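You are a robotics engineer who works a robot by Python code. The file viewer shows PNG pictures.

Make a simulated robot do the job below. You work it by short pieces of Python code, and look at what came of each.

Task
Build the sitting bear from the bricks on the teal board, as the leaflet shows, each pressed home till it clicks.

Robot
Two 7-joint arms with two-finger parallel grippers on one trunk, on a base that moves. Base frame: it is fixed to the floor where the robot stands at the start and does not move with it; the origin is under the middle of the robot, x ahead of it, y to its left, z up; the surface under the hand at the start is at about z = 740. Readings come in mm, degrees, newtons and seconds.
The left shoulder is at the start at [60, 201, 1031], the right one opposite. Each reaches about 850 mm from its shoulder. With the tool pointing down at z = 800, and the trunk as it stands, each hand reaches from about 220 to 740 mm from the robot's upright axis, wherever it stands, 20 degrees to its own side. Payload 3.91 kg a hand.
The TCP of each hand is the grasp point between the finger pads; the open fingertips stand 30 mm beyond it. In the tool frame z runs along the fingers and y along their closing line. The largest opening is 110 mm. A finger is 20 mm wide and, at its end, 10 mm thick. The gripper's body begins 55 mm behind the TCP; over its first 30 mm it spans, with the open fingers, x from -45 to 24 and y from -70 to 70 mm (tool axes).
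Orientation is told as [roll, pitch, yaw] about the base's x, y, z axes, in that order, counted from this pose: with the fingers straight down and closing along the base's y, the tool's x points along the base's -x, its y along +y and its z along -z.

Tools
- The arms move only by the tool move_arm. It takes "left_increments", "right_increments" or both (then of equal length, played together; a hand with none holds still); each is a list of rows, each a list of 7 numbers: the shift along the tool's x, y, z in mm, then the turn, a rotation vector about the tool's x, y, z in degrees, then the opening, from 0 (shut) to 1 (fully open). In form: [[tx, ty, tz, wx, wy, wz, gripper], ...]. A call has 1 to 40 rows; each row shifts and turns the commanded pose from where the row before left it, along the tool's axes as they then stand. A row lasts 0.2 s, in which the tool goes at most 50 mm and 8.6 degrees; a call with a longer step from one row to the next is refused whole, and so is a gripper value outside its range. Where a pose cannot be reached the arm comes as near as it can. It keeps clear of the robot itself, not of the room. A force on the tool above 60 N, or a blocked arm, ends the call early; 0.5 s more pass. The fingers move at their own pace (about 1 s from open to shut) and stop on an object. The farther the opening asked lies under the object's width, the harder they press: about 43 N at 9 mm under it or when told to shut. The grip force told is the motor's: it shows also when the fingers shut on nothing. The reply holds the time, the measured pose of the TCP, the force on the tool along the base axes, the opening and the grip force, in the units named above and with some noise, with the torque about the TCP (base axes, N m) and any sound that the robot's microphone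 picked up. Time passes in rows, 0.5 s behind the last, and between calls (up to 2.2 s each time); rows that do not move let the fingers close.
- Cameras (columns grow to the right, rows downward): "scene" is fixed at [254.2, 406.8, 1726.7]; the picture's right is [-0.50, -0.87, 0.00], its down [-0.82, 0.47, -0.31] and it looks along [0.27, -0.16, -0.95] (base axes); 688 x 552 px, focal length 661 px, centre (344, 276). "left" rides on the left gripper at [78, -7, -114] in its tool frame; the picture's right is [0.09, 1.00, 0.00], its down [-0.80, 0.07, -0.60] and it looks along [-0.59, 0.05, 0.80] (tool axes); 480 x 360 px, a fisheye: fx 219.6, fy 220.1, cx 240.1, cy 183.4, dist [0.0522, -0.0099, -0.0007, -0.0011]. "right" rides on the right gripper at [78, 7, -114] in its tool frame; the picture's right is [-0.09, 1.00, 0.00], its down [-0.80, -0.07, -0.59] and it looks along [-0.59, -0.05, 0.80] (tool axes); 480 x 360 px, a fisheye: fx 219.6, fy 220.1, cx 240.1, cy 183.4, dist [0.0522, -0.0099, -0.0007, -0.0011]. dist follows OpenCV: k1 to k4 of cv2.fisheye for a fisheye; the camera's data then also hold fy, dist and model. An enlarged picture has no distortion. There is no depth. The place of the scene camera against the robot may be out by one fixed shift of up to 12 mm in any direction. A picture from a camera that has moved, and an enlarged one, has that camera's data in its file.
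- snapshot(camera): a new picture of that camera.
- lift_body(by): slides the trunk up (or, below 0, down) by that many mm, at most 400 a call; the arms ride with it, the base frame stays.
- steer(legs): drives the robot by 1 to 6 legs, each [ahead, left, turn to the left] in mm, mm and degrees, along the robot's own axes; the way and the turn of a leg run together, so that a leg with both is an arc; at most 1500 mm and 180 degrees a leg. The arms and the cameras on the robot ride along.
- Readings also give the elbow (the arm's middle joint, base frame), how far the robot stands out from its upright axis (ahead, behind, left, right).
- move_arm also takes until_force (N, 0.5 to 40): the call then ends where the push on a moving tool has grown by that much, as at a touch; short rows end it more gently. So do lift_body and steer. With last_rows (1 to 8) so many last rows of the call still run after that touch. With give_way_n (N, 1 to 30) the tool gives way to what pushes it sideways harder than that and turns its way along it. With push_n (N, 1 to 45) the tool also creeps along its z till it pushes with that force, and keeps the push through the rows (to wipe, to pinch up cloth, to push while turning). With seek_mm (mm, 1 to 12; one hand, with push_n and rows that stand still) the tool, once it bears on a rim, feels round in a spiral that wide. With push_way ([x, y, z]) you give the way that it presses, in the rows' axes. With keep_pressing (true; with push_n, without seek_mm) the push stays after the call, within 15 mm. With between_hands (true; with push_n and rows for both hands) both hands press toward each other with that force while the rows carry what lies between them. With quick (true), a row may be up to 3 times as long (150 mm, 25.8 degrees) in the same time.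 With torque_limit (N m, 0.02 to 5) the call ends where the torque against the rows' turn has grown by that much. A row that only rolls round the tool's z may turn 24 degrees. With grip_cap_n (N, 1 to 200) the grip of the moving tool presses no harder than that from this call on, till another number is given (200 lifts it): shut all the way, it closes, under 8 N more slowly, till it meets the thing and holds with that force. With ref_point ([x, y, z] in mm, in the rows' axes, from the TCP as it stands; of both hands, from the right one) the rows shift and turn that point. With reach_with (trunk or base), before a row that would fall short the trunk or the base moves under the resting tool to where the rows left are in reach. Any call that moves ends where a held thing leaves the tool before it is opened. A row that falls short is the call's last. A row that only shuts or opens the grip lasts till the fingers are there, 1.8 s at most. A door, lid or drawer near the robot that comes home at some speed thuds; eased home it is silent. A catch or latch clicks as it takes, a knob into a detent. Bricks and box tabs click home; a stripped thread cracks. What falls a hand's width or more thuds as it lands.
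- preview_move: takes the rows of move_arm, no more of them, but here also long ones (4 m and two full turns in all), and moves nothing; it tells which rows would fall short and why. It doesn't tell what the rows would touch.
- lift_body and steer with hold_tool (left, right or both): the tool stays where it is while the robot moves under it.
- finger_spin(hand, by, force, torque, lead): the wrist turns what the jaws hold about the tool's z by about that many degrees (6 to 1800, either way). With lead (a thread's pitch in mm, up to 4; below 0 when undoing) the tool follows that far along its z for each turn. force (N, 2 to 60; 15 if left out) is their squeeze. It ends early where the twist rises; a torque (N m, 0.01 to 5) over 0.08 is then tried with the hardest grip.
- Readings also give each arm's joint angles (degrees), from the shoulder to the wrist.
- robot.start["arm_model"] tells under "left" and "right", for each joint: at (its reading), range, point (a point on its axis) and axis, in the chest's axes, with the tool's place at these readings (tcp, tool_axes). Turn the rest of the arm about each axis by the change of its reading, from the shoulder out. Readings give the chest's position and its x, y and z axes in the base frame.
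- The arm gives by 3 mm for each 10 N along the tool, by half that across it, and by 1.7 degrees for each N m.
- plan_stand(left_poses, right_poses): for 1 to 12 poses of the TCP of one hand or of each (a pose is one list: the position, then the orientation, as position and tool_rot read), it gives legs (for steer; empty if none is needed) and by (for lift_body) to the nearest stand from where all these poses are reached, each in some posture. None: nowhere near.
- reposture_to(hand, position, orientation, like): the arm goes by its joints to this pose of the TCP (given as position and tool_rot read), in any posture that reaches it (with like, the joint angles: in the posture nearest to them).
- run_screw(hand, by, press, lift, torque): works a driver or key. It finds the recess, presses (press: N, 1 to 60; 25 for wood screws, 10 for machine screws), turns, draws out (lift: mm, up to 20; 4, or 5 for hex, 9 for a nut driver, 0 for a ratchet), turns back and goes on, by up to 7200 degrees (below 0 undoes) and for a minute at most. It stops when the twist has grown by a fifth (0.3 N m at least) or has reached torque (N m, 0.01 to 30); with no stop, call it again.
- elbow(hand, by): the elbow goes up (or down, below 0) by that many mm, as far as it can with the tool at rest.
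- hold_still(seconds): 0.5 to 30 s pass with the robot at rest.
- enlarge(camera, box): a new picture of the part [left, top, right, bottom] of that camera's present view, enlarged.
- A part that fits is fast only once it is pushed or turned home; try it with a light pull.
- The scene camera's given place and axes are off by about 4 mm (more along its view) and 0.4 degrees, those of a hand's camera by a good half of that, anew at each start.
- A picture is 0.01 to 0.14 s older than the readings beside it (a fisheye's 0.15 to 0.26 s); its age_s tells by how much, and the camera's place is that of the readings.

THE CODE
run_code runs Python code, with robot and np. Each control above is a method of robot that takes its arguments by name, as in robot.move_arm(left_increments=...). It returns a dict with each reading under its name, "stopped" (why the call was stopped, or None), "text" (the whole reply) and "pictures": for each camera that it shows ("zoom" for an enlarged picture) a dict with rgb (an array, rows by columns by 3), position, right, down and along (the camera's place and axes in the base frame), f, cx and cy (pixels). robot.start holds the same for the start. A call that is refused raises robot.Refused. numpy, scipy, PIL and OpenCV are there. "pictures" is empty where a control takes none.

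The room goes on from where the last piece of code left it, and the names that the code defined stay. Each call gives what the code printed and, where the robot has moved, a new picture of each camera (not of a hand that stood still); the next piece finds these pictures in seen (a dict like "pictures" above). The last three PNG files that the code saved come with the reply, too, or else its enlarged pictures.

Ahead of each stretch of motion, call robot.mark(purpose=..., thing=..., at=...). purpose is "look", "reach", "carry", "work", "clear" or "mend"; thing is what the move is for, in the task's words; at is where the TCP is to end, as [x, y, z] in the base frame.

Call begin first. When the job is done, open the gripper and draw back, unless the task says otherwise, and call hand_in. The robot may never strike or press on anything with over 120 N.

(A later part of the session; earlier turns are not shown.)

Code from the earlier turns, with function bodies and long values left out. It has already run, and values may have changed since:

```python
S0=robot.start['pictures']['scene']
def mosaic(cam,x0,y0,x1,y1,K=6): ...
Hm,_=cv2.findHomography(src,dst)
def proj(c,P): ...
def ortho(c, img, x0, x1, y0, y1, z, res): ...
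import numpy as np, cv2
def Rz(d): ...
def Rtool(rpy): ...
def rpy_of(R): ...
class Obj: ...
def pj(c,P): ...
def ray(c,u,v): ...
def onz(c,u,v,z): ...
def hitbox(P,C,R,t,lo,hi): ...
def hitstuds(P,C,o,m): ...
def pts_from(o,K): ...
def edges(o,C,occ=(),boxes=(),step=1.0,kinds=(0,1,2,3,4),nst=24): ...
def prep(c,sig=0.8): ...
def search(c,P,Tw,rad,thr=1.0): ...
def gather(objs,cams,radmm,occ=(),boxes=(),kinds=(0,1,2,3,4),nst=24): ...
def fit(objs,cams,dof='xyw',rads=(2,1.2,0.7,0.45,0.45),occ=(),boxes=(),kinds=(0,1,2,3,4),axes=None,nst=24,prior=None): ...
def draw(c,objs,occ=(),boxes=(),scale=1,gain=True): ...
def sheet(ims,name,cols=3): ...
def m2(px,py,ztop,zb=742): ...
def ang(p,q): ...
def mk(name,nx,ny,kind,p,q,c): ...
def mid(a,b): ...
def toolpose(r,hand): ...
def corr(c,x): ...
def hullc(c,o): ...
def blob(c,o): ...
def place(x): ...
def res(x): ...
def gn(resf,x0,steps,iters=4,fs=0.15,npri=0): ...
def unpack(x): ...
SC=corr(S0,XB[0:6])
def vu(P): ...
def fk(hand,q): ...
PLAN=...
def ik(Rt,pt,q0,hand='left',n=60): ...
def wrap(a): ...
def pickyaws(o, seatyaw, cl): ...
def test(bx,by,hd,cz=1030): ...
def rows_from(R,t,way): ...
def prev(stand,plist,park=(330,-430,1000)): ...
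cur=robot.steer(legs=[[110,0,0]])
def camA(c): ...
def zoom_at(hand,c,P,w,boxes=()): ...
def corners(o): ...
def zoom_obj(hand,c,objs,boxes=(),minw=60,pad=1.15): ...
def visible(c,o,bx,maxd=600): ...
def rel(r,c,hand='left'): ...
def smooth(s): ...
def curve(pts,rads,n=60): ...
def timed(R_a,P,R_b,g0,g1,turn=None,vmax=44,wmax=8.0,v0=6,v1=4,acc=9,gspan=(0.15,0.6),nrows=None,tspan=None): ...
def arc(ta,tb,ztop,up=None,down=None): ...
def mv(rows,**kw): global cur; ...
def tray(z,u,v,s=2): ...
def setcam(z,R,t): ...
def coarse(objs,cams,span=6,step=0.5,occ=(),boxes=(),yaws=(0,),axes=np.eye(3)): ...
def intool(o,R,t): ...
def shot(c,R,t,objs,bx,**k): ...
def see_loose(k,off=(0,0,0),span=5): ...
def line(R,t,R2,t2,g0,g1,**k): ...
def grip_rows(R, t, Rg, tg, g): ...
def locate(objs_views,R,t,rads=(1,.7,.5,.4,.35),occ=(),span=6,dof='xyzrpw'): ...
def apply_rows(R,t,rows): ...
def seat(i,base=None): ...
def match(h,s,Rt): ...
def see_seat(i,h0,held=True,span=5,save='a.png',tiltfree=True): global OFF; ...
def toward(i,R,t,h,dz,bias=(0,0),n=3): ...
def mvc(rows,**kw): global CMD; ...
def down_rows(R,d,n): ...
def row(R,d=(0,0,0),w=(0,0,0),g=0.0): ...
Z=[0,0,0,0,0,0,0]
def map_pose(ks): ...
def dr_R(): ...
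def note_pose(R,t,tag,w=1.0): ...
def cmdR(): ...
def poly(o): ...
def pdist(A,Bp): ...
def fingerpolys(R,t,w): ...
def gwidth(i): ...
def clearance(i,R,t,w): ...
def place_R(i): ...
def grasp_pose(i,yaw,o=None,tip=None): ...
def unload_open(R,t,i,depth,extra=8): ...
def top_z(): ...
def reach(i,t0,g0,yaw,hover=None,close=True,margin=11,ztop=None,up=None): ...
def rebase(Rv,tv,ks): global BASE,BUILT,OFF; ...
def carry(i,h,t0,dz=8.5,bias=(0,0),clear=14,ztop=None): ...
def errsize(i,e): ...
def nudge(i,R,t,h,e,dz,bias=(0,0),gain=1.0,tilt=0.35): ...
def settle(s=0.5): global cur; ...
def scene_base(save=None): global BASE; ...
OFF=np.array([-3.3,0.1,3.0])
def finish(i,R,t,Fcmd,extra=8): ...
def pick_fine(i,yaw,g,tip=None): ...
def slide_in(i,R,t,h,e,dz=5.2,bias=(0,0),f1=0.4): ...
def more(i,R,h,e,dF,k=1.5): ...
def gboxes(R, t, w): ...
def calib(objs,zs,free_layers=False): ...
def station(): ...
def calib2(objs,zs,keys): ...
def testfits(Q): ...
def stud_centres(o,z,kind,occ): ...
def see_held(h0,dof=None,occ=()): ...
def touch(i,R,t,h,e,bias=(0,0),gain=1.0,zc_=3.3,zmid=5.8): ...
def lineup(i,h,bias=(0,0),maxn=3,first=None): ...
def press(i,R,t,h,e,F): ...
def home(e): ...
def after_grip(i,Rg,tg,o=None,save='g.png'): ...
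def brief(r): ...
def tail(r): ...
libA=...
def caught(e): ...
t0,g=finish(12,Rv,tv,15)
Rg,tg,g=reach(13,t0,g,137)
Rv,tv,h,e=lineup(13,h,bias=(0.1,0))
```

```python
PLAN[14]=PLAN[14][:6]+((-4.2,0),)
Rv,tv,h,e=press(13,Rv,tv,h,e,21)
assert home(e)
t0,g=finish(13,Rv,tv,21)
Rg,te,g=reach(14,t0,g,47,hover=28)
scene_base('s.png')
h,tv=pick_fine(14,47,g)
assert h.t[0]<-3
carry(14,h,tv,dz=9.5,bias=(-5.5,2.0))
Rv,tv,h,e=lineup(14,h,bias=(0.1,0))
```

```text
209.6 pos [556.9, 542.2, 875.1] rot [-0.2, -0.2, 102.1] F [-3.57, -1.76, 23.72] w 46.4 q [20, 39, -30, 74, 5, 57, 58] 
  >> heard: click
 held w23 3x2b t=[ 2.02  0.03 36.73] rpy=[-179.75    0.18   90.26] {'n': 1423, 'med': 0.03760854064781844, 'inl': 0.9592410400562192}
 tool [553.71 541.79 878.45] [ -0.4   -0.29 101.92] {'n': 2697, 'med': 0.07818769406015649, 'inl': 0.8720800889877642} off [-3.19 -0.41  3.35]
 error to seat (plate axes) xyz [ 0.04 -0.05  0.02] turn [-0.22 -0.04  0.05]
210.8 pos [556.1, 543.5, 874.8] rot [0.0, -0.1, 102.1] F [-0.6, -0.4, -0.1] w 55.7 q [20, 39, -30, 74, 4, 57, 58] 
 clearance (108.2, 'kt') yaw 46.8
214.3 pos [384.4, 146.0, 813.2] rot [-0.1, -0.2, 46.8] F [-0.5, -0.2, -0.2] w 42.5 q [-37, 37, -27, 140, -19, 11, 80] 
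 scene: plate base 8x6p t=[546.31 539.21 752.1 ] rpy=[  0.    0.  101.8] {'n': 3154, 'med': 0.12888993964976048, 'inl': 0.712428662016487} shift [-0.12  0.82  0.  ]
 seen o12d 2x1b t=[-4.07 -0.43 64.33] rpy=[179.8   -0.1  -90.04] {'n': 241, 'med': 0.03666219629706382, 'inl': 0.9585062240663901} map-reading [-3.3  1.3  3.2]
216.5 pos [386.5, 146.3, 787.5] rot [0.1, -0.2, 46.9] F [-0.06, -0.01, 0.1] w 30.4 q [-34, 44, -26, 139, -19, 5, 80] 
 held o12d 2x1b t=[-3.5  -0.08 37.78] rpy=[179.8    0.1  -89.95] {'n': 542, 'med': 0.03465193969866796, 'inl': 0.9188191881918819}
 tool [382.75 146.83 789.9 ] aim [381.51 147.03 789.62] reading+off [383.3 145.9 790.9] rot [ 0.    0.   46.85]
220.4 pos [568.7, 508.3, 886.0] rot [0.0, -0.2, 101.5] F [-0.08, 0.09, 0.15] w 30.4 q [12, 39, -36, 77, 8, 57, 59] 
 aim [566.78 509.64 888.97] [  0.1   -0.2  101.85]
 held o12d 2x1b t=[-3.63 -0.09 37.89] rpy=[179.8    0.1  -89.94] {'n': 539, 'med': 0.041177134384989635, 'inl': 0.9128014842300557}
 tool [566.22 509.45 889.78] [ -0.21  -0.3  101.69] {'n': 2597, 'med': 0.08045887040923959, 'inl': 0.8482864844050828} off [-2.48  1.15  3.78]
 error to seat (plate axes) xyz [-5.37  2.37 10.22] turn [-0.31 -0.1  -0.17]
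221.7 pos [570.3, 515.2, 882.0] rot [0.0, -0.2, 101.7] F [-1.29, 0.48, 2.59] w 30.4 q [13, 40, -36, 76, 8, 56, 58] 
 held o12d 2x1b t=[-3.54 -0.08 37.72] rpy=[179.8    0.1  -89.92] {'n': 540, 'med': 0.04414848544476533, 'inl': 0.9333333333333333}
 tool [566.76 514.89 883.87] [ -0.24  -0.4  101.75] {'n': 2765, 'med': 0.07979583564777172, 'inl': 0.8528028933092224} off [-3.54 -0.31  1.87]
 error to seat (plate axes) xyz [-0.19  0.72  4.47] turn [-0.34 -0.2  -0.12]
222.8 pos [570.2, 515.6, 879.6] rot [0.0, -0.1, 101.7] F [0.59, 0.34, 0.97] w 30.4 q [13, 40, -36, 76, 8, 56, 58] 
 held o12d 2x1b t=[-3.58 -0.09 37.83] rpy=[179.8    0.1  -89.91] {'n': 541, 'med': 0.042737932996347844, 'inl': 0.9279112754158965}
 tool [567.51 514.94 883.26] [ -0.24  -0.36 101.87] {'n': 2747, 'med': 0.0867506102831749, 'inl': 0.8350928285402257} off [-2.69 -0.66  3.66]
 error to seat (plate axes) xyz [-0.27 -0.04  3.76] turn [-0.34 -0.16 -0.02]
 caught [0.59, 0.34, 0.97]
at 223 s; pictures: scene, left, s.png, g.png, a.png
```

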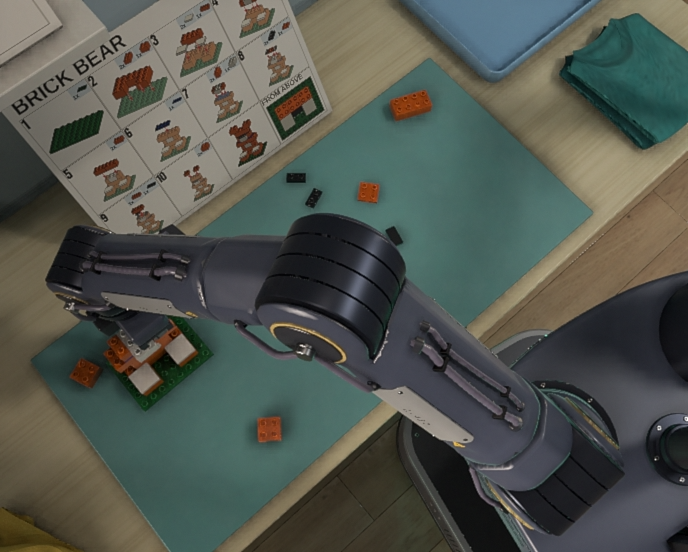

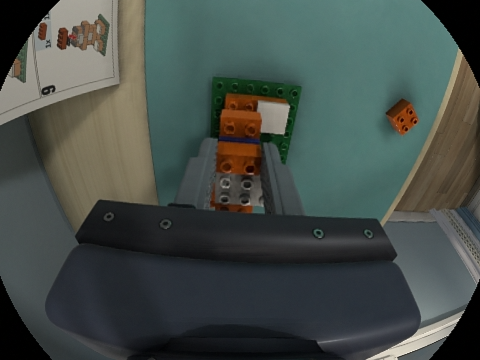

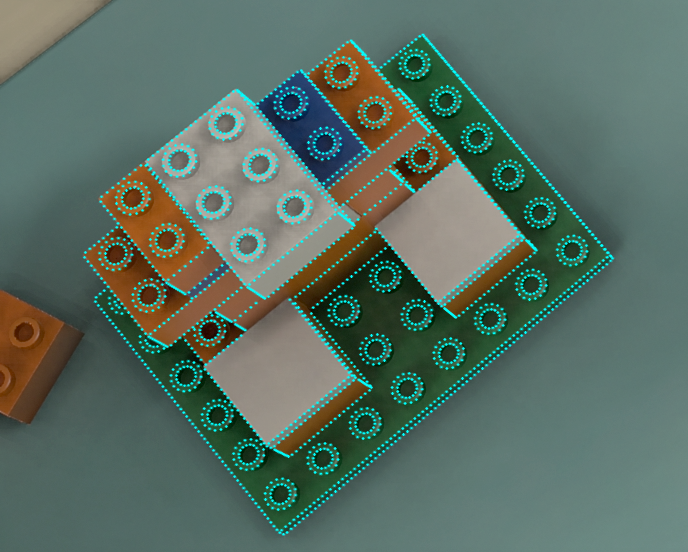

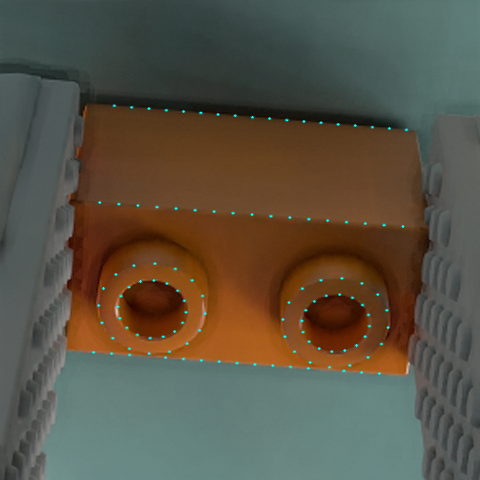

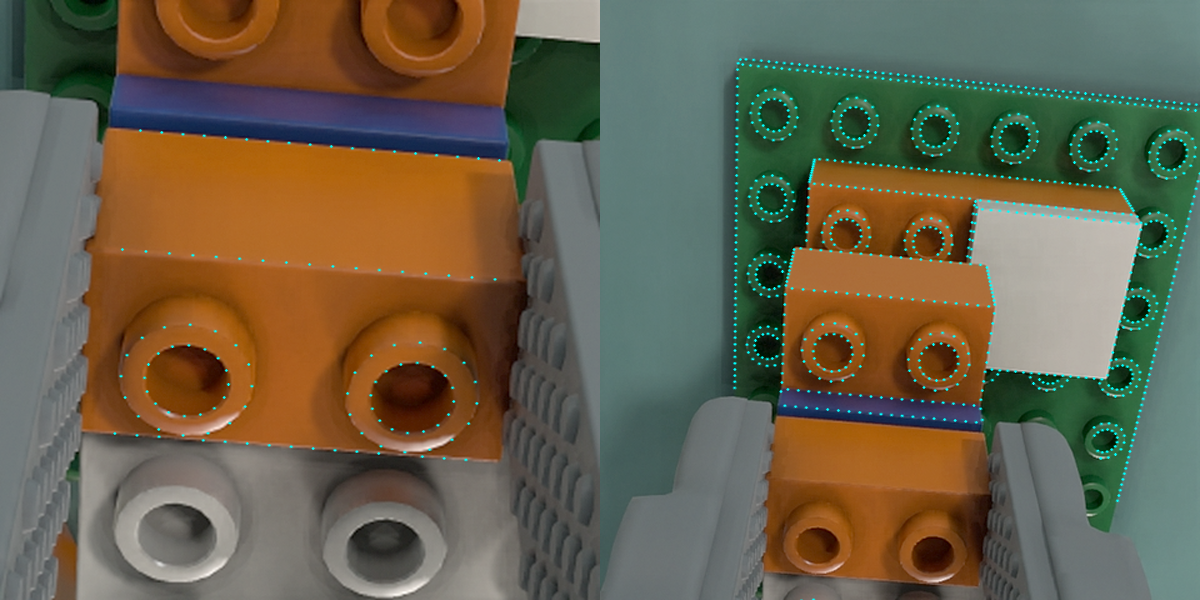

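```python
Rv,tv,h,e=press(14,Rv,tv,h,e,15)
assert home(e)
Hi=np.linalg.inv(Hm); K=np.array([[S0['f']*6,0,S0['cx']*6],[0,S0['f']*6,S0['cy']*6],[0,0,1]]); M=np.linalg.inv(K)@Hi
A=camA(SC); a=A@M[:,0]; b=A@M[:,1]; n=np.cross(a,b); n/=np.linalg.norm(n)
P0=onz(SC,128,260,751); print('normal',n.round(3),'angle between axes',np.degrees(np.arccos(a@b/np.linalg.norm(a)/np.linalg.norm(b))).round(1))
n=n*np.sign(n[2]); LEAFN=(n,P0)
def leafdist(R,t):
    pts=np.array([[x,y,z] for x,y,z in [(24,70,-55),(24,-70,-55),(-45,70,-55),(-45,-70,-55),(105,25,-90),(105,-35,-90),(10,45,30),(10,-45,30),(-10,45,30),(-10,-45,30)]])@R.T+t
    return ((pts-P0)@n).min().round(0)
PLAN[15]=PLAN[15][:6]+((3.6,0),); PLAN[17]=PLAN[17][:6]+((-3.6,0),)
for i,ys in ((15,(149,-31)),(16,(52,142)),(17,(33,)),(18,(87,-93)),(19,(79,))):
    for y in ys:
        R_,t_,y_=grasp_pose(i,y); print(PLAN[i][0],round(y_),clearance(i,R_,t_,42.5),'leaflet',leafdist(R_,t_))
```

```text
224.1 pos [570.9, 516.0, 877.1] rot [0.1, -0.3, 101.7] F [-1.98, 0.36, 14.71] w 30.4 q [13, 40, -36, 76, 8, 56, 58] 
  >> heard: click
 held o12d 2x1b t=[-3.56 -0.08 37.75] rpy=[179.8    0.1  -89.87] {'n': 540, 'med': 0.03845218146703866, 'inl': 0.9314814814814815}
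 tool [567.67 514.96 879.86] [ -0.12  -0.47 101.95] {'n': 2624, 'med': 0.07254421130399927, 'inl': 0.8826219512195121} off [-3.23 -1.04  2.76]
 error to seat (plate axes) xyz [-0.23 -0.09  0.45] turn [-0.22 -0.27  0.02]
normal [ 0.862  0.138 -0.489] angle between axes 90.8
k12a 149 (4.7, 'k12b') leaflet 19.0
k12a -31 (11.9, 'k12b') leaflet 14.0
op22 52 (36.6, 'kt') leaflet 97.0
op22 142 (39.4, 'k12b') leaflet 96.0
k12b 33 (115.0, 'kt') leaflet 68.0
kt 87 (171.7, 'o24c') leaflet 164.0
kt -93 (175.9, 'o24c') leaflet 163.0
o24c 79 (486.4, 'base') leaflet 27.0
at 224 s; pictures: scene, left, a.png
```

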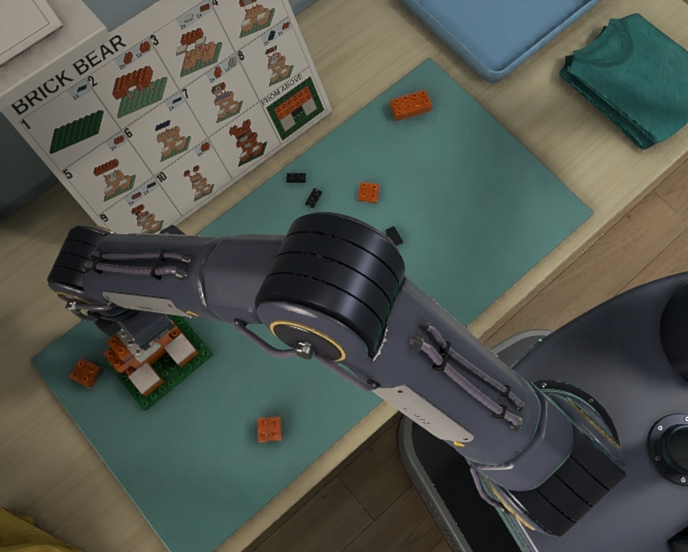

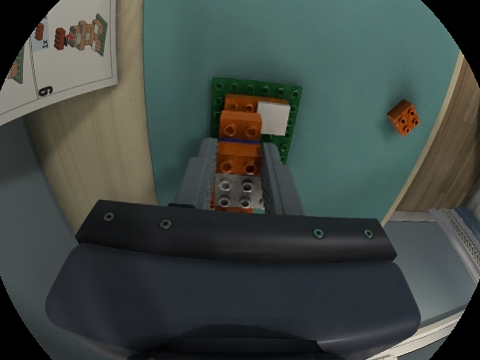

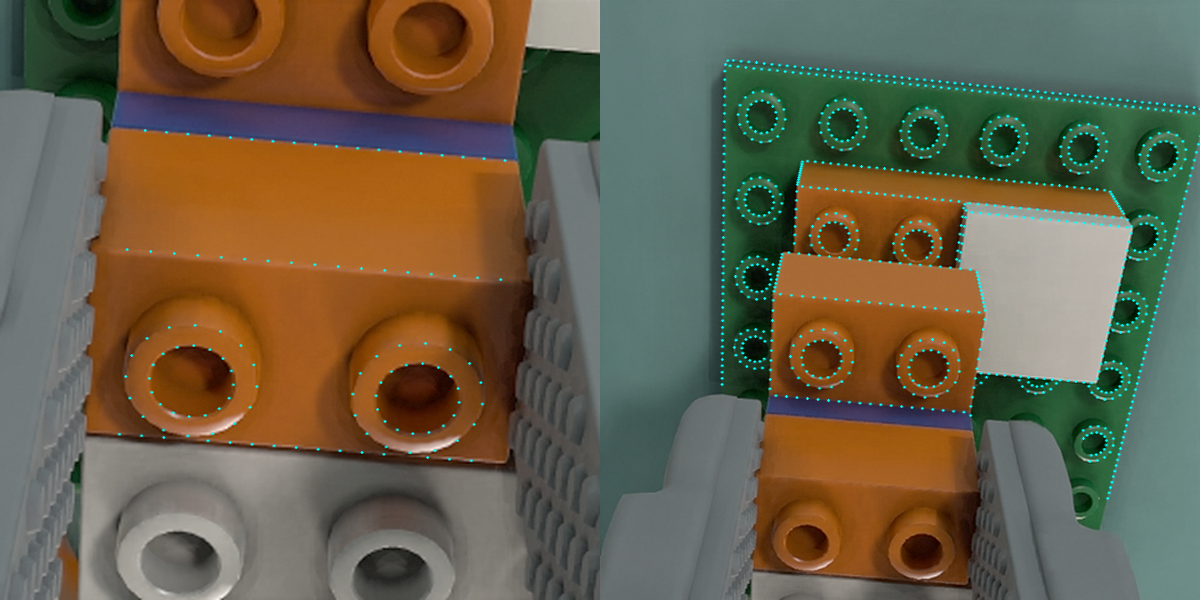

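```python
PLAN[15]=('k12b',)+PLAN[15][1:]; PLAN[17]=('k12a',)+PLAN[17][1:]
R_,t_,y_=grasp_pose(15,33); cl_=clearance(15,R_,t_,42.5); print(cl_); assert cl_[0]>5
libA=libA.replace("zc_=3.3,zmid=5.8):","zc_=3.3,zmid=5.8,low=False):").replace("    mv(rows); FINE.append(dict(i=i,e=e,d=BASE.R.T@d,w=BASE.R.T@w))","""    if low and e[2]>5.6: rows=[row(R,np.r_[d[:2]*0.35,5.3-znow],w)]+[row(R,np.r_[d[:2]*0.325,-0.1])]*2+[row(R,(0,0,(zc_-5.1)/2))]*2+[Z,Z]
    mv(rows); FINE.append(dict(i=i,e=e,d=BASE.R.T@d,w=BASE.R.T@w))""").replace("maxn=3,first=None):","maxn=3,first=None,low=False):").replace("gain=gain)\n    print(' caught'","gain=gain,low=low)\n    print(' caught'"); exec(libA)
t0,g=finish(14,Rv,tv,15)
Rg,te,g=reach(15,t0,g,33,hover=17)
scene_base('s.png')
h,tv=pick_fine(15,33,g)
```

```text
(11.2, 'k12a')
225.3 pos [570.0, 515.4, 875.3] rot [0.2, -0.1, 101.6] F [-0.6, -0.2, 0.1] w 39.2 q [13, 40, -36, 76, 8, 56, 58] 
 clearance (11.2, 'k12a') yaw 33.3
228.7 pos [663.7, 214.8, 795.7] rot [0.0, -0.1, 33.3] F [-0.01, -0.11, -0.12] w 42.4 q [-9, 56, -19, 81, -6, 44, 36] 
 scene: plate base 8x6p t=[545.99 539.65 752.1 ] rpy=[  0.     0.   101.62] {'n': 3168, 'med': 0.12233342298625445, 'inl': 0.7171717171717171} shift [-0.33  0.44  0.  ]
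 seen k12b 2x1p t=[ 2.84 -0.57 46.04] rpy=[179.9   0.  -89.9] {'n': 215, 'med': 0.05131577705501974, 'inl': 0.9813953488372092} map-reading [-2.9  1.2  2.5]
230.5 pos [665.2, 216.3, 781.2] rot [0.1, 0.0, 33.3] F [0.0, 0.44, -0.28] w 30.9 q [-8, 58, -19, 80, -6, 43, 36] 
 held k12b 2x1p t=[ 4.05 -0.05 30.66] rpy=[-180.      0.1   -89.79] {'n': 566, 'med': 0.036532001003188555, 'inl': 0.9823321554770318}
 tool [662.43 215.98 782.78] aim [661.86 216.03 782.82] reading+off [662.  215.3 784. ] rot [-0.   -0.   33.21]
at 231 s; pictures: scene, left, s.png, g.png
```

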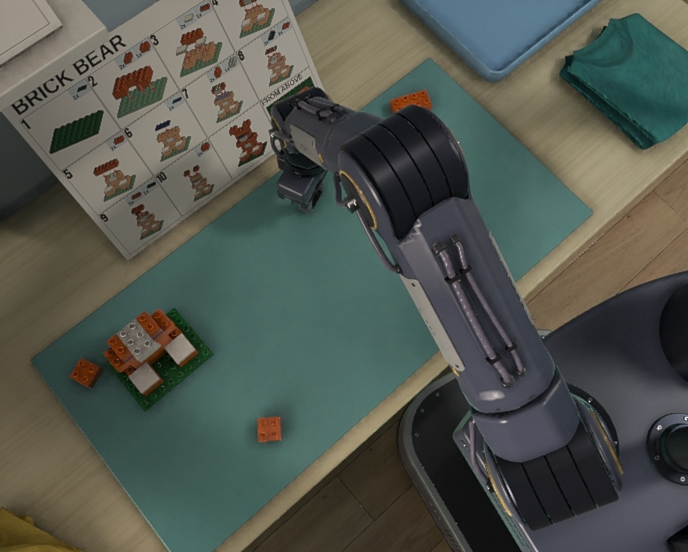

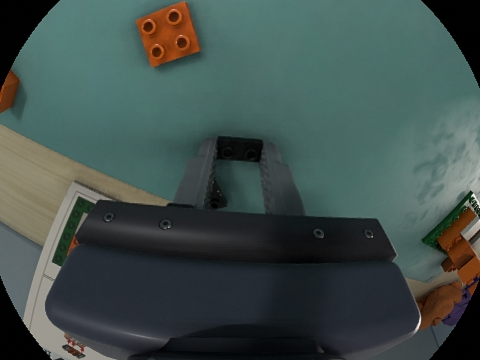

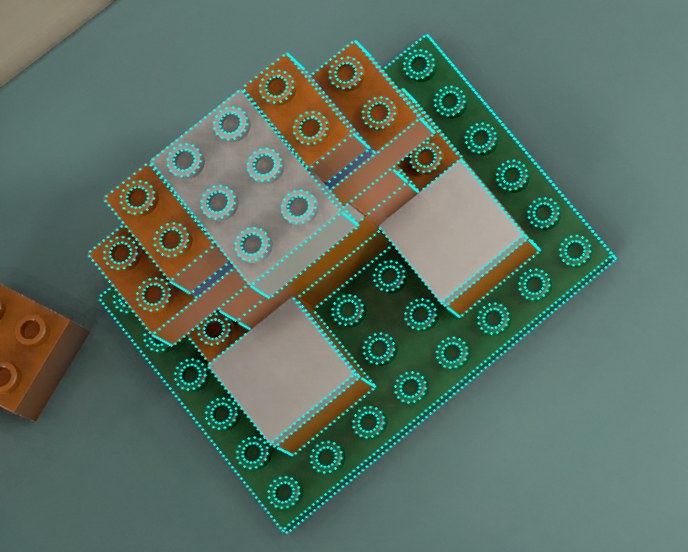

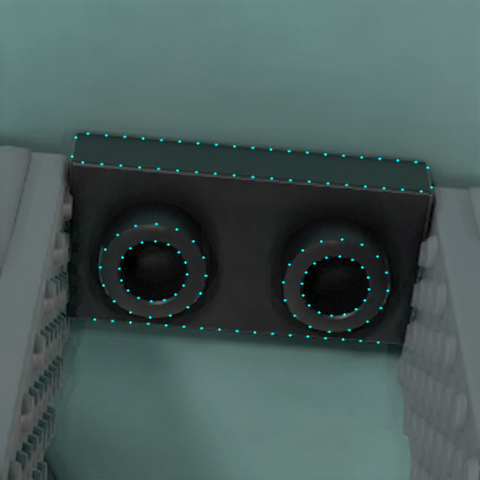

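```python
carry(15,h,tv,dz=9.5,bias=(-2.5,2.0))
Rv,tv,h,e=lineup(15,h)
```

```text
234.4 pos [558.1, 569.1, 900.0] rot [0.1, 0.2, 101.6] F [0.41, 0.3, 0.25] w 30.9 q [20, 40, -35, 68, 9, 63, 53] 
 aim [554.55 567.49 901.06] [  0.1   -0.   101.83]
 held k12b 2x1p t=[ 4.26 -0.06 30.28] rpy=[180.     0.1  -89.75] {'n': 561, 'med': 0.04713135289435309, 'inl': 0.9732620320855615}
 tool [554.28 569.02 903.44] [ -0.11   0.01 101.83] {'n': 2787, 'med': 0.07112750627216013, 'inl': 0.8467886616433441} off [-3.82 -0.08  3.44]
 error to seat (plate axes) xyz [-1.16  1.83 12.26] turn [-0.21  0.01 -0.04]
235.5 pos [560.7, 570.8, 892.2] rot [0.1, 0.2, 101.6] F [-0.39, -0.74, 3.18] w 30.9 q [21, 41, -35, 67, 10, 62, 53] 
 held k12b 2x1p t=[ 4.27 -0.06 30.27] rpy=[180.     0.1  -89.77] {'n': 562, 'med': 0.05216735029884228, 'inl': 0.9786476868327402}
 tool [555.95 570.36 894.56] [ -0.12   0.1  101.8 ] {'n': 2774, 'med': 0.07000358049362854, 'inl': 0.861211247296323} off [-4.75 -0.44  2.36]
 error to seat (plate axes) xyz [-0.23 -0.09  3.4 ] turn [-0.22  0.09 -0.04]
 caught [-0.39, -0.74, 3.18]
at 236 s; pictures: scene, left, a.png
```

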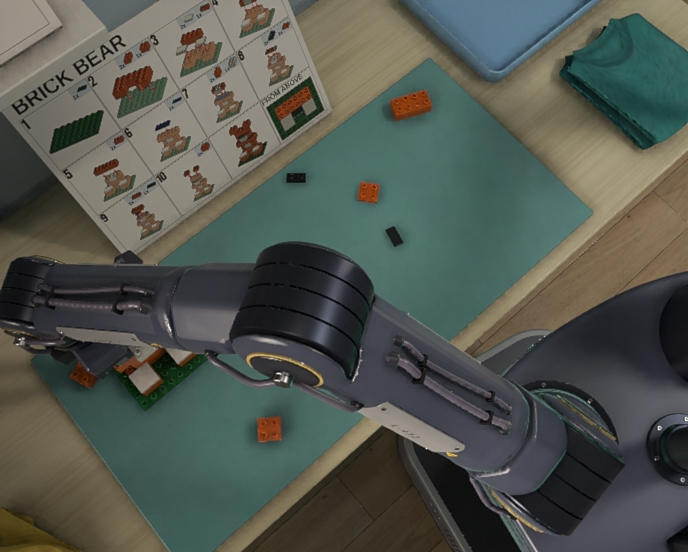

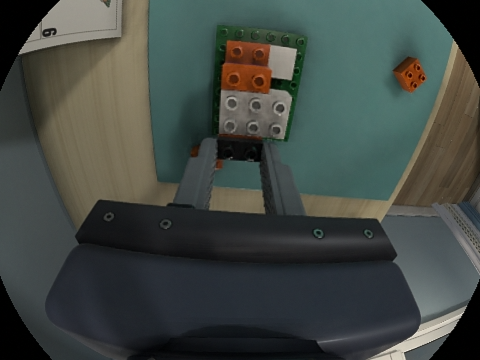

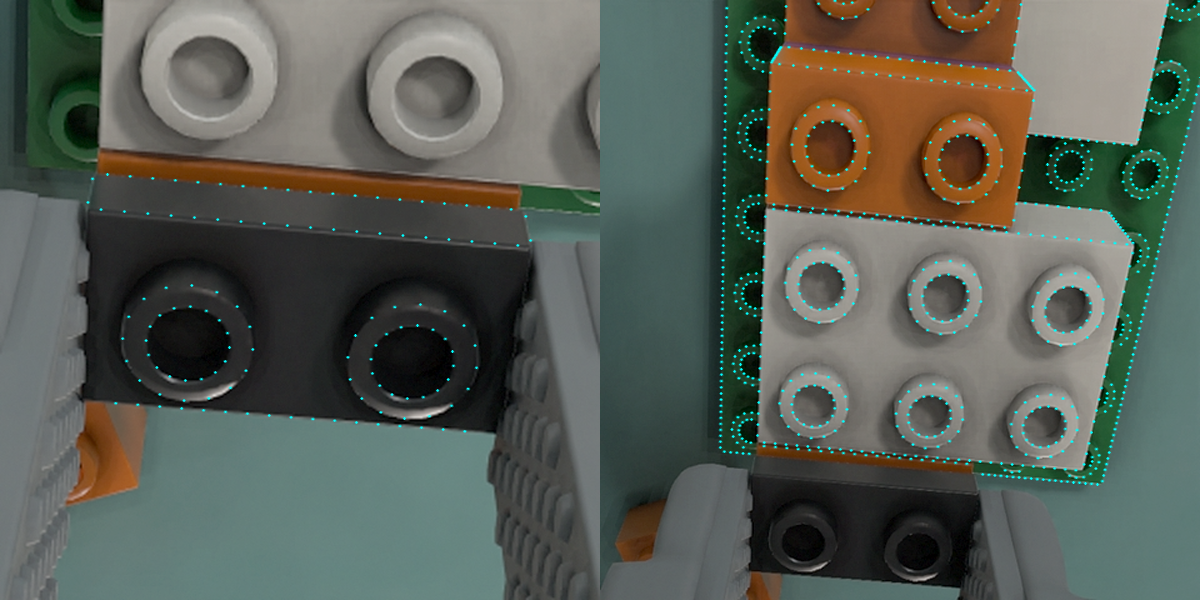

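```python
Rv,tv,h,e=press(15,Rv,tv,h,e,15)
assert home(e)
t0,g=finish(15,Rv,tv,15)
_gw=gwidth
def gwidth(i): return 25.3 if i==16 else _gw(i)
Rg,te,g=reach(16,t0,g,142,hover=20)
scene_base('s.png')
o,inf,z,R,t=see_loose('op22',off=-OFF); print(' seen',intool(o,R,t),inf)
Rg,tg,_=grasp_pose(16,142,o,6.5)
mv(grip_rows(cmdR(),t,Rg,tg,g)+[[0,0,0,0,0,0,g]]*2)
o,inf,z,R,t=see_loose('op22',off=-OFF,span=4); print(' seen',intool(o,R,t),inf)
sheet([draw(z,[o],scale=1.25)],'g.png')
```

```text
236.6 pos [559.1, 569.8, 889.2] rot [0.2, -0.1, 101.7] F [-2.71, 0.75, 17.17] w 30.9 q [21, 42, -35, 67, 10, 62, 53] 
  >> heard: click
 held k12b 2x1p t=[ 3.89 -0.03 30.9 ] rpy=[-180.      0.1   -89.81] {'n': 506, 'med': 0.04139423502597091, 'inl': 0.924901185770751}
 tool [556.05 570.21 891.41] [ -0.02  -0.15 101.84] {'n': 2578, 'med': 0.0662786710621997, 'inl': 0.8673390224980605} off [-3.05  0.41  2.21]
 error to seat (plate axes) xyz [ 0.1  -0.07 -0.4 ] turn [-0.12 -0.15  0.03]
237.7 pos [559.2, 570.2, 886.7] rot [0.3, 0.0, 101.7] F [-0.2, 0.1, -0.7] w 40.0 q [21, 42, -35, 68, 10, 62, 53] 
 clearance (45.3, 'kt') yaw 141.9
241.2 pos [625.7, 132.4, 798.7] rot [-0.2, 0.1, 142.1] F [0.07, -0.04, -0.21] w 37.1 q [-33, 62, -41, 90, 23, 42, 134] 
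 scene: plate base 8x6p t=[546.43 539.1  752.1 ] rpy=[  0.     0.   101.55] {'n': 3181, 'med': 0.12906538699284742, 'inl': 0.6972650110028293} shift [ 0.45 -0.54  0.  ]
 seen op22 2x2p t=[ 1.4  -0.6  49.85] rpy=[179.9    0.2   90.29] {'n': 343, 'med': 0.040456934999252916, 'inl': 0.9854227405247813}
242.3 pos [628.4, 132.4, 785.6] rot [-0.2, 0.1, 142.1] F [-0.38, 0.36, -0.28] w 37.1 q [-32, 64, -40, 89, 24, 41, 134] 
 seen op22 2x2p t=[-0.82  0.2  36.96] rpy=[179.9    0.2   90.26] {'n': 343, 'med': 0.041716146337077306, 'inl': 0.956268221574344}
at 242 s; pictures: scene, left, a.png, s.png, g.png
```

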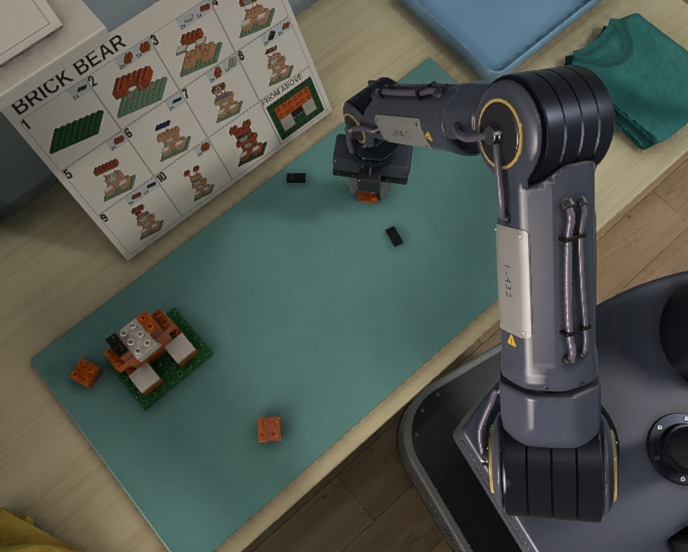

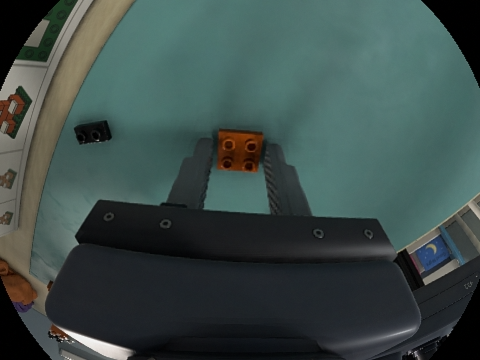

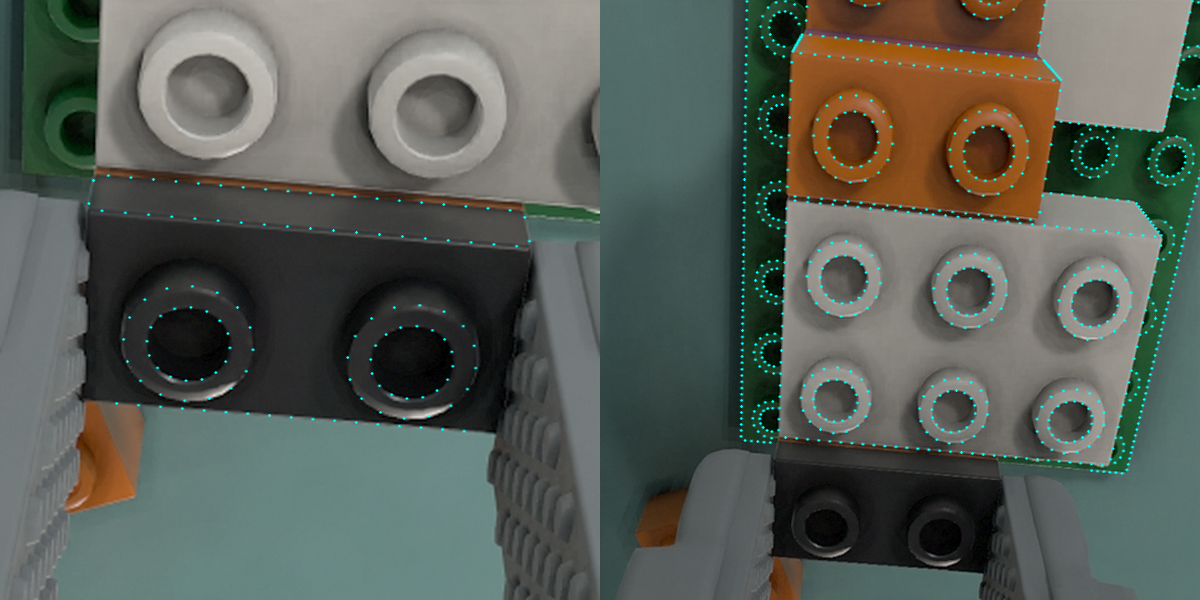

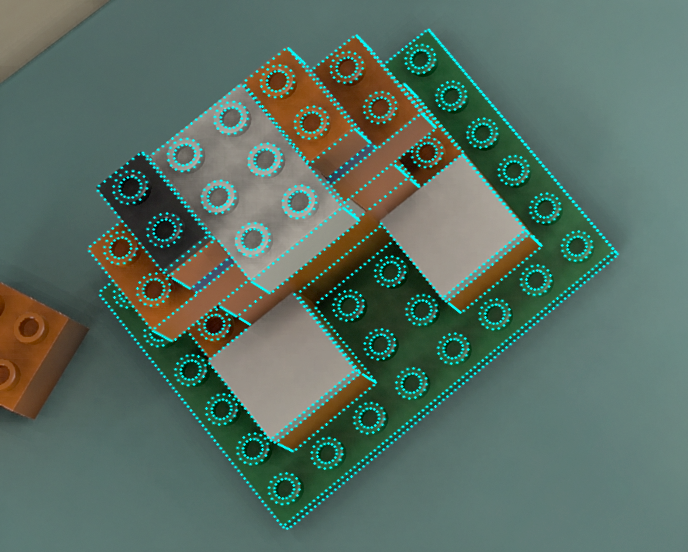

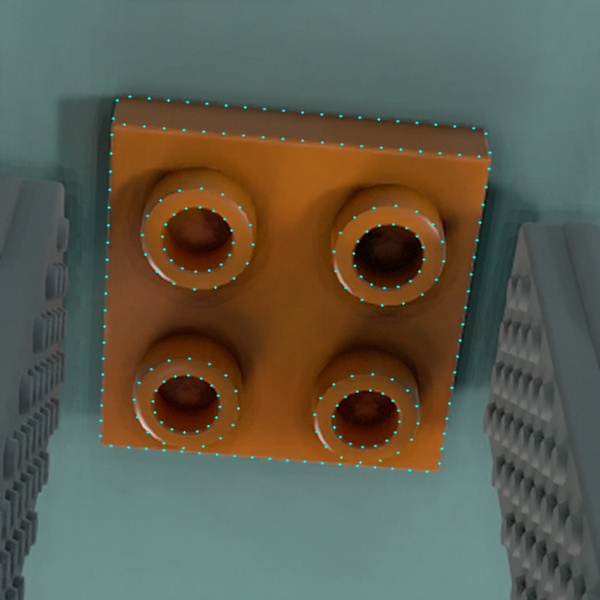

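```python
mv([[0,0,0,0,0,0,0.],Z]); tail(cur); print(cur['left_gripper_force'])
Rg,tg,_=grasp_pose(16,142,None,7.0)
h,tv=after_grip(16,Rg,tg)
```

```text
243.3 pos [628.4, 132.1, 786.0] rot [-0.2, 0.0, 141.6] F [-0.28, 0.03, -0.09] w 24.3 q [-32, 63, -40, 89, 24, 41, 133] 
43.3
 held op22 2x2p t=[-0.87 -0.11 36.65] rpy=[-179.93    0.03   90.4 ] {'n': 852, 'med': 0.0295784807736929, 'inl': 0.9636150234741784}
 tool [624.39 132.53 788.78] aim [623.35 132.6  789.12] reading+off [625.4 132.5 788.2] rot [ -0.02   0.01 141.81]
at 243 s; pictures: scene, left, g.png
```

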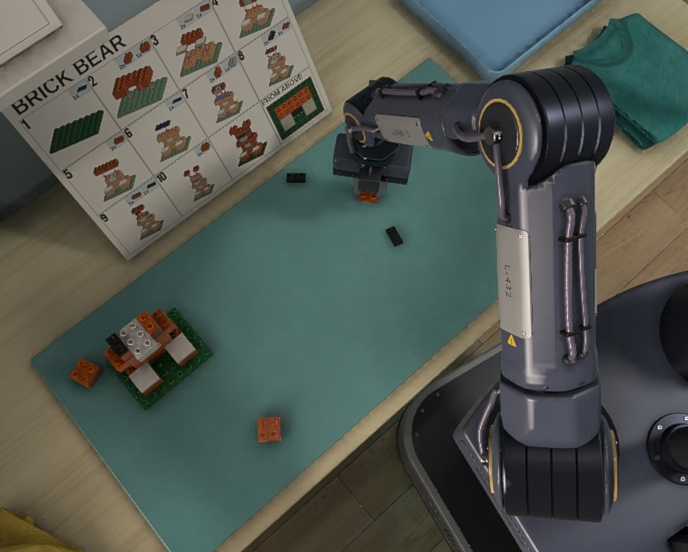

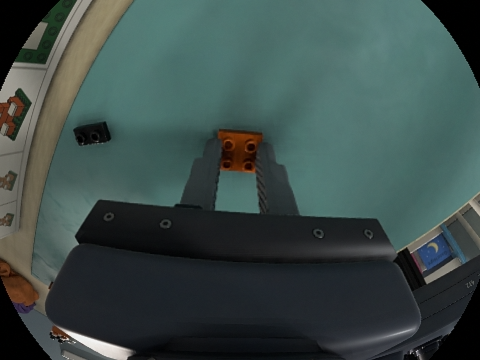

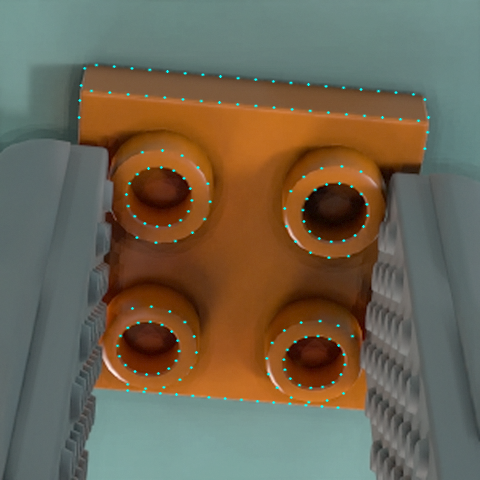

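```python
carry(16,h,tv,dz=9.5,bias=(-5,1.5))
Rv,tv,h,e=lineup(16,h,bias=(0.0,0),low=True)
```

```text
247.0 pos [564.7, 537.2, 904.3] rot [-0.2, -0.4, 102.1] F [-0.49, -0.35, -0.24] w 24.3 q [14, 39, -38, 73, 9, 61, 56] 
 aim [561.7  536.19 907.05] [ -0.03  -0.07 101.95]
 held op22 2x2p t=[-1.16  0.   37.07] rpy=[179.6    0.35  90.24] {'n': 849, 'med': 0.03430173609679996, 'inl': 0.9681978798586572}
 tool [561.62 536.19 907.46] [ -0.32  -0.49 102.17] {'n': 2975, 'med': 0.07434142914960003, 'inl': 0.8699159663865547} off [-3.08 -1.01  3.16]
 error to seat (plate axes) xyz [-4.42  1.51  9.5 ] turn [ 0.03 -0.89  0.39]
248.5 pos [565.8, 541.9, 900.0] rot [-0.1, 0.5, 101.7] F [0.0, 0.08, -0.3] w 24.3 q [15, 40, -38, 71, 10, 61, 55] 
 held op22 2x2p t=[-1.16 -0.   37.04] rpy=[179.53   0.33  90.23] {'n': 849, 'med': 0.028198941840915783, 'inl': 0.9705535924617197}
 tool [563.37 540.92 902.68] [ -0.29   0.22 101.69] {'n': 3090, 'med': 0.07273647154941854, 'inl': 0.8815533980582524} off [-2.43 -0.98  2.68]
 error to seat (plate axes) xyz [-0.59 -1.15  4.74] turn [ 0.04 -0.25 -0.09]
249.6 pos [567.7, 541.9, 899.9] rot [-0.2, 0.2, 101.6] F [0.41, 0.22, -0.1] w 24.3 q [15, 40, -38, 71, 10, 61, 55] 
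 held op22 2x2p t=[-1.19 -0.01 37.11] rpy=[179.53   0.31  90.23] {'n': 850, 'med': 0.0288636898747064, 'inl': 0.9658823529411765}
 tool [562.9  541.48 901.91] [ -0.3    0.21 101.68] {'n': 3125, 'med': 0.07280473979513466, 'inl': 0.89088} off [-4.8  -0.42  2.01]
 error to seat (plate axes) xyz [ 0.08 -0.81  3.89] turn [ 0.01 -0.25 -0.09]
250.7 pos [565.9, 542.9, 897.7] rot [-0.3, 0.2, 101.6] F [0.41, 0.7, 2.62] w 24.3 q [15, 40, -38, 72, 10, 61, 55] 
 held op22 2x2p t=[-1.16 -0.   37.04] rpy=[179.53   0.33  90.23] {'n': 848, 'med': 0.028272868451472186, 'inl': 0.9705188679245284}
 tool [561.97 541.4  901.15] [ -0.4    0.18 101.84] {'n': 3139, 'med': 0.07261633585839053, 'inl': 0.8862695125836254} off [-3.93 -1.5   3.45]
 error to seat (plate axes) xyz [0.19 0.06 3.21] turn [-0.07 -0.3   0.06]
 caught [0.41, 0.7, 2.62]
at 251 s; pictures: scene, left, a.png
```

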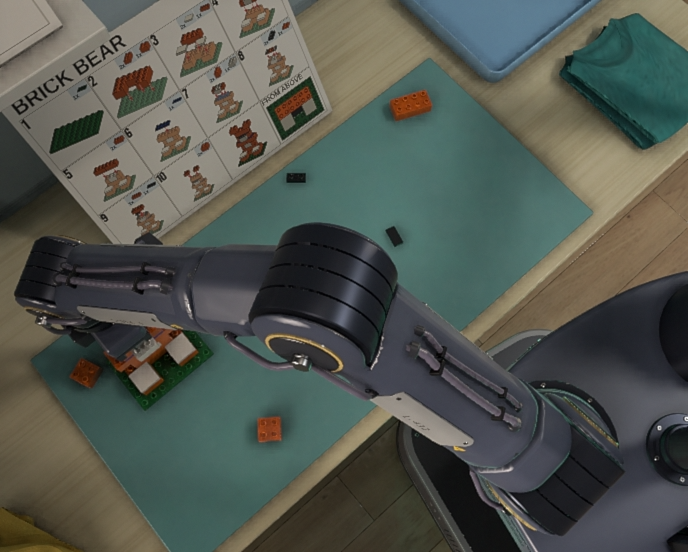

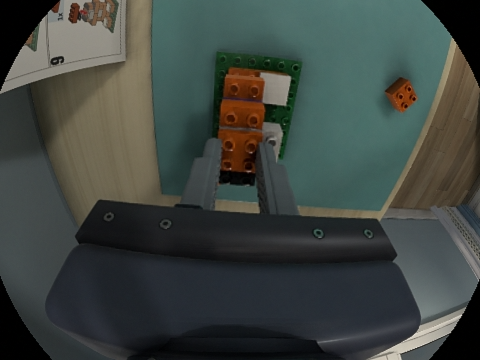

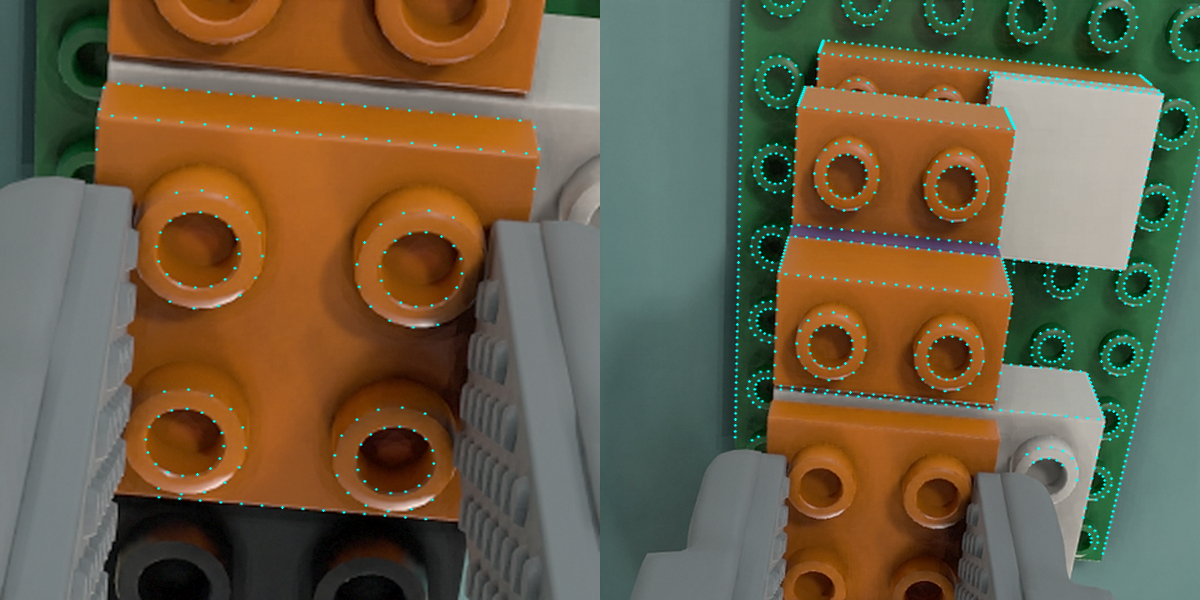

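```python
Rv,tv,h,e=press(16,Rv,tv,h,e,21)
assert home(e)
t0,g=finish(16,Rv,tv,27)
Rg,te,g=reach(17,t0,g,149,hover=17)
scene_base('s.png')
h,tv=pick_fine(17,149,g)
```

```text
252.0 pos [566.3, 540.5, 895.0] rot [-0.3, 0.0, 101.7] F [-0.84, 0.29, 20.5] w 24.3 q [16, 40, -38, 72, 10, 60, 55] 
  >> heard: click
 held op22 2x2p t=[-1.2   0.02 37.1 ] rpy=[179.6    0.45  90.22] {'n': 836, 'med': 0.02798138362090527, 'inl': 0.9712918660287081}
 tool [561.96 541.27 897.76] [ -0.52  -0.05 101.86] {'n': 2976, 'med': 0.07676752937031042, 'inl': 0.8719758064516129} off [-4.34  0.77  2.76]
 error to seat (plate axes) xyz [ 0.24  0.04 -0.24] turn [-0.07 -0.45  0.09]
253.4 pos [565.8, 541.4, 896.6] rot [0.3, 0.5, 101.7] F [0.6, -1.3, -0.5] w 33.7 q [15, 40, -38, 72, 10, 61, 55] 
 clearance (138.1, 'kt') yaw 149.5
256.5 pos [710.0, 218.6, 796.5] rot [-0.1, -0.2, 149.5] F [0.05, 0.33, 0.06] w 42.8 q [-19, 68, -44, 67, 24, 54, 134] 
 scene: plate base 8x6p t=[545.94 537.57 752.1 ] rpy=[  0.    0.  101.4] {'n': 3254, 'med': 0.13608889252010664, 'inl': 0.6696373693915181} shift [-0.49 -1.54  0.  ]
 seen k12a 2x1p t=[-1.77 -2.32 47.2 ] rpy=[-179.8     0.1    90.08] {'n': 214, 'med': 0.04619648575662194, 'inl': 0.822429906542056} map-reading [-5.  -0.5  2.8]
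258.3 pos [714.1, 219.0, 780.8] rot [0.1, 0.1, 149.5] F [0.15, 0.03, -0.25] w 30.7 q [-18, 70, -43, 66, 25, 53, 134] 
 held k12a 2x1p t=[-4.99 -0.12 30.07] rpy=[179.9   -0.1   90.23] {'n': 548, 'med': 0.033411775997702925, 'inl': 0.9124087591240876}
 tool [709.25 219.23 782.2 ] aim [707.69 219.32 782.82] reading+off [709.8 219.8 783.6] rot [  0.01  -0.   149.42]
at 258 s; pictures: scene, left, a.png, s.png, g.png
```

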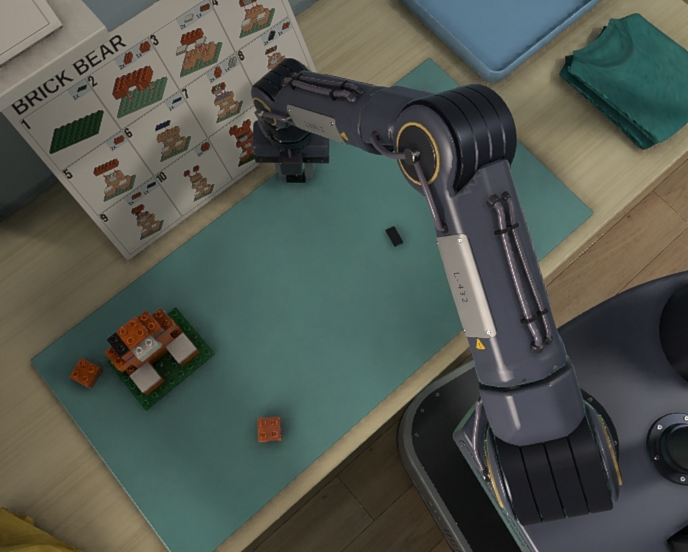

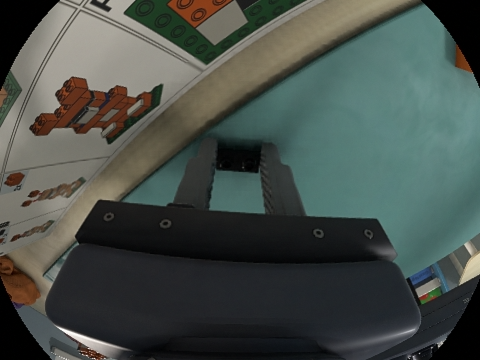

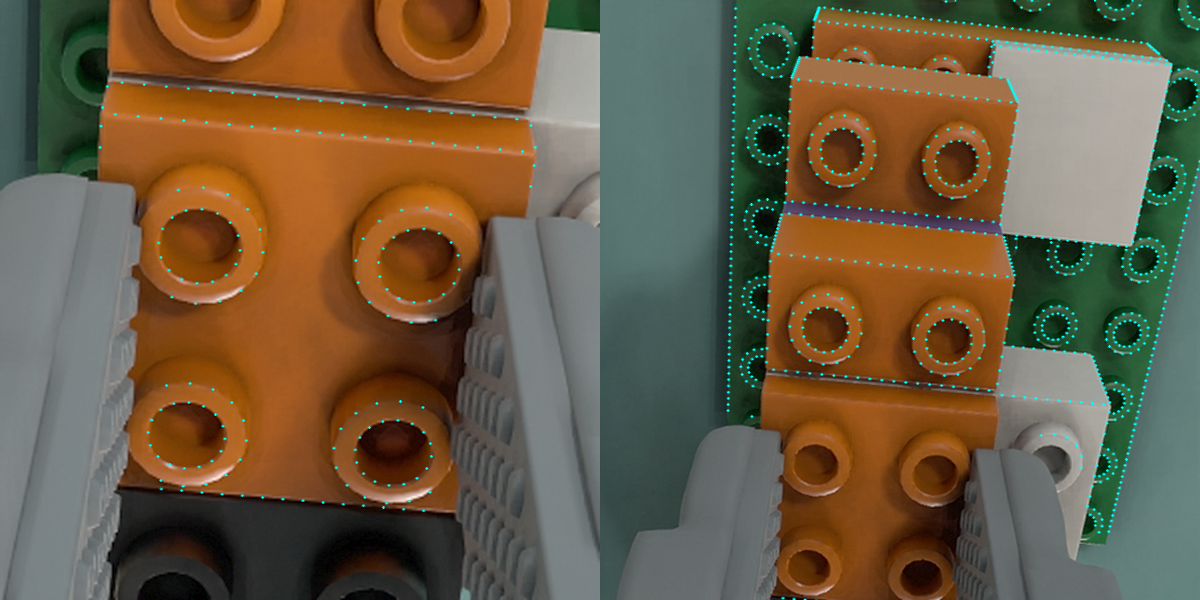

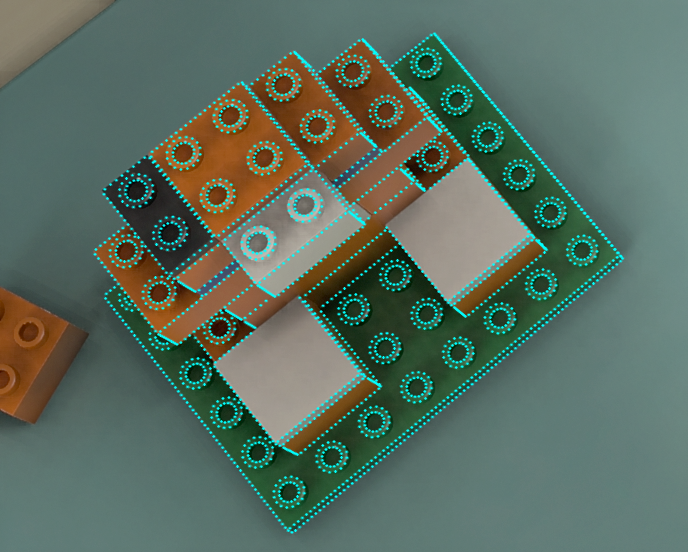

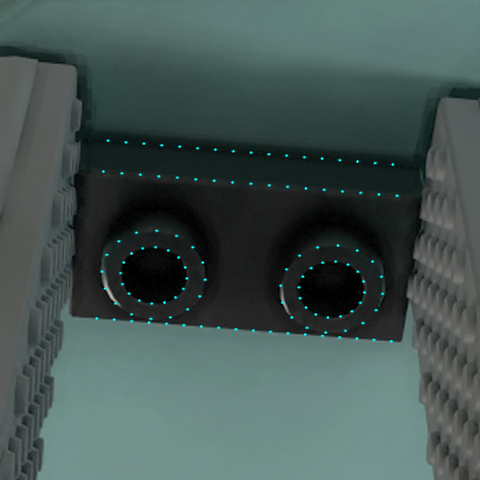

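```python
carry(17,h,tv,dz=9.5,bias=(-5,1.5))
Rv,tv,h,e=lineup(17,h,bias=(0.0,0),low=True)
```

```text
261.8 pos [571.6, 506.3, 897.6] rot [0.1, 0.0, 101.9] F [-0.01, 0.08, -0.15] w 30.7 q [9, 39, -40, 77, 10, 58, 58] 
 aim [566.82 507.15 900.48] [  0.1    0.1  101.63]
 held k12a 2x1p t=[-5.34 -0.07 30.53] rpy=[179.9   -0.1   90.19] {'n': 548, 'med': 0.0385943589221621, 'inl': 0.9142335766423357}
 tool [568.28 506.33 901.05] [ -0.19  -0.19 101.77] {'n': 2825, 'med': 0.07147333185450312, 'inl': 0.863716814159292} off [-3.32  0.03  3.45]
 error to seat (plate axes) xyz [-5.59  0.14  9.63] turn [-0.29 -0.29  0.18]
263.3 pos [570.9, 512.5, 891.6] rot [0.2, 0.0, 101.8] F [-0.14, -0.37, 1.61] w 30.7 q [10, 40, -39, 76, 10, 58, 58] 
 held k12a 2x1p t=[-5.31 -0.07 30.49] rpy=[179.9   -0.1   90.15] {'n': 548, 'med': 0.041719331666966925, 'inl': 0.9343065693430657}
 tool [567.45 511.57 895.28] [ -0.19  -0.2  101.59] {'n': 2961, 'med': 0.07976922662315333, 'inl': 0.8699763593380615} off [-3.45 -0.93  3.68]
 error to seat (plate axes) xyz [-0.32 -0.1   3.91] turn [-0.29 -0.3   0.03]
 caught [-0.14, -0.37, 1.61]
at 263 s; pictures: scene, left, a.png
```

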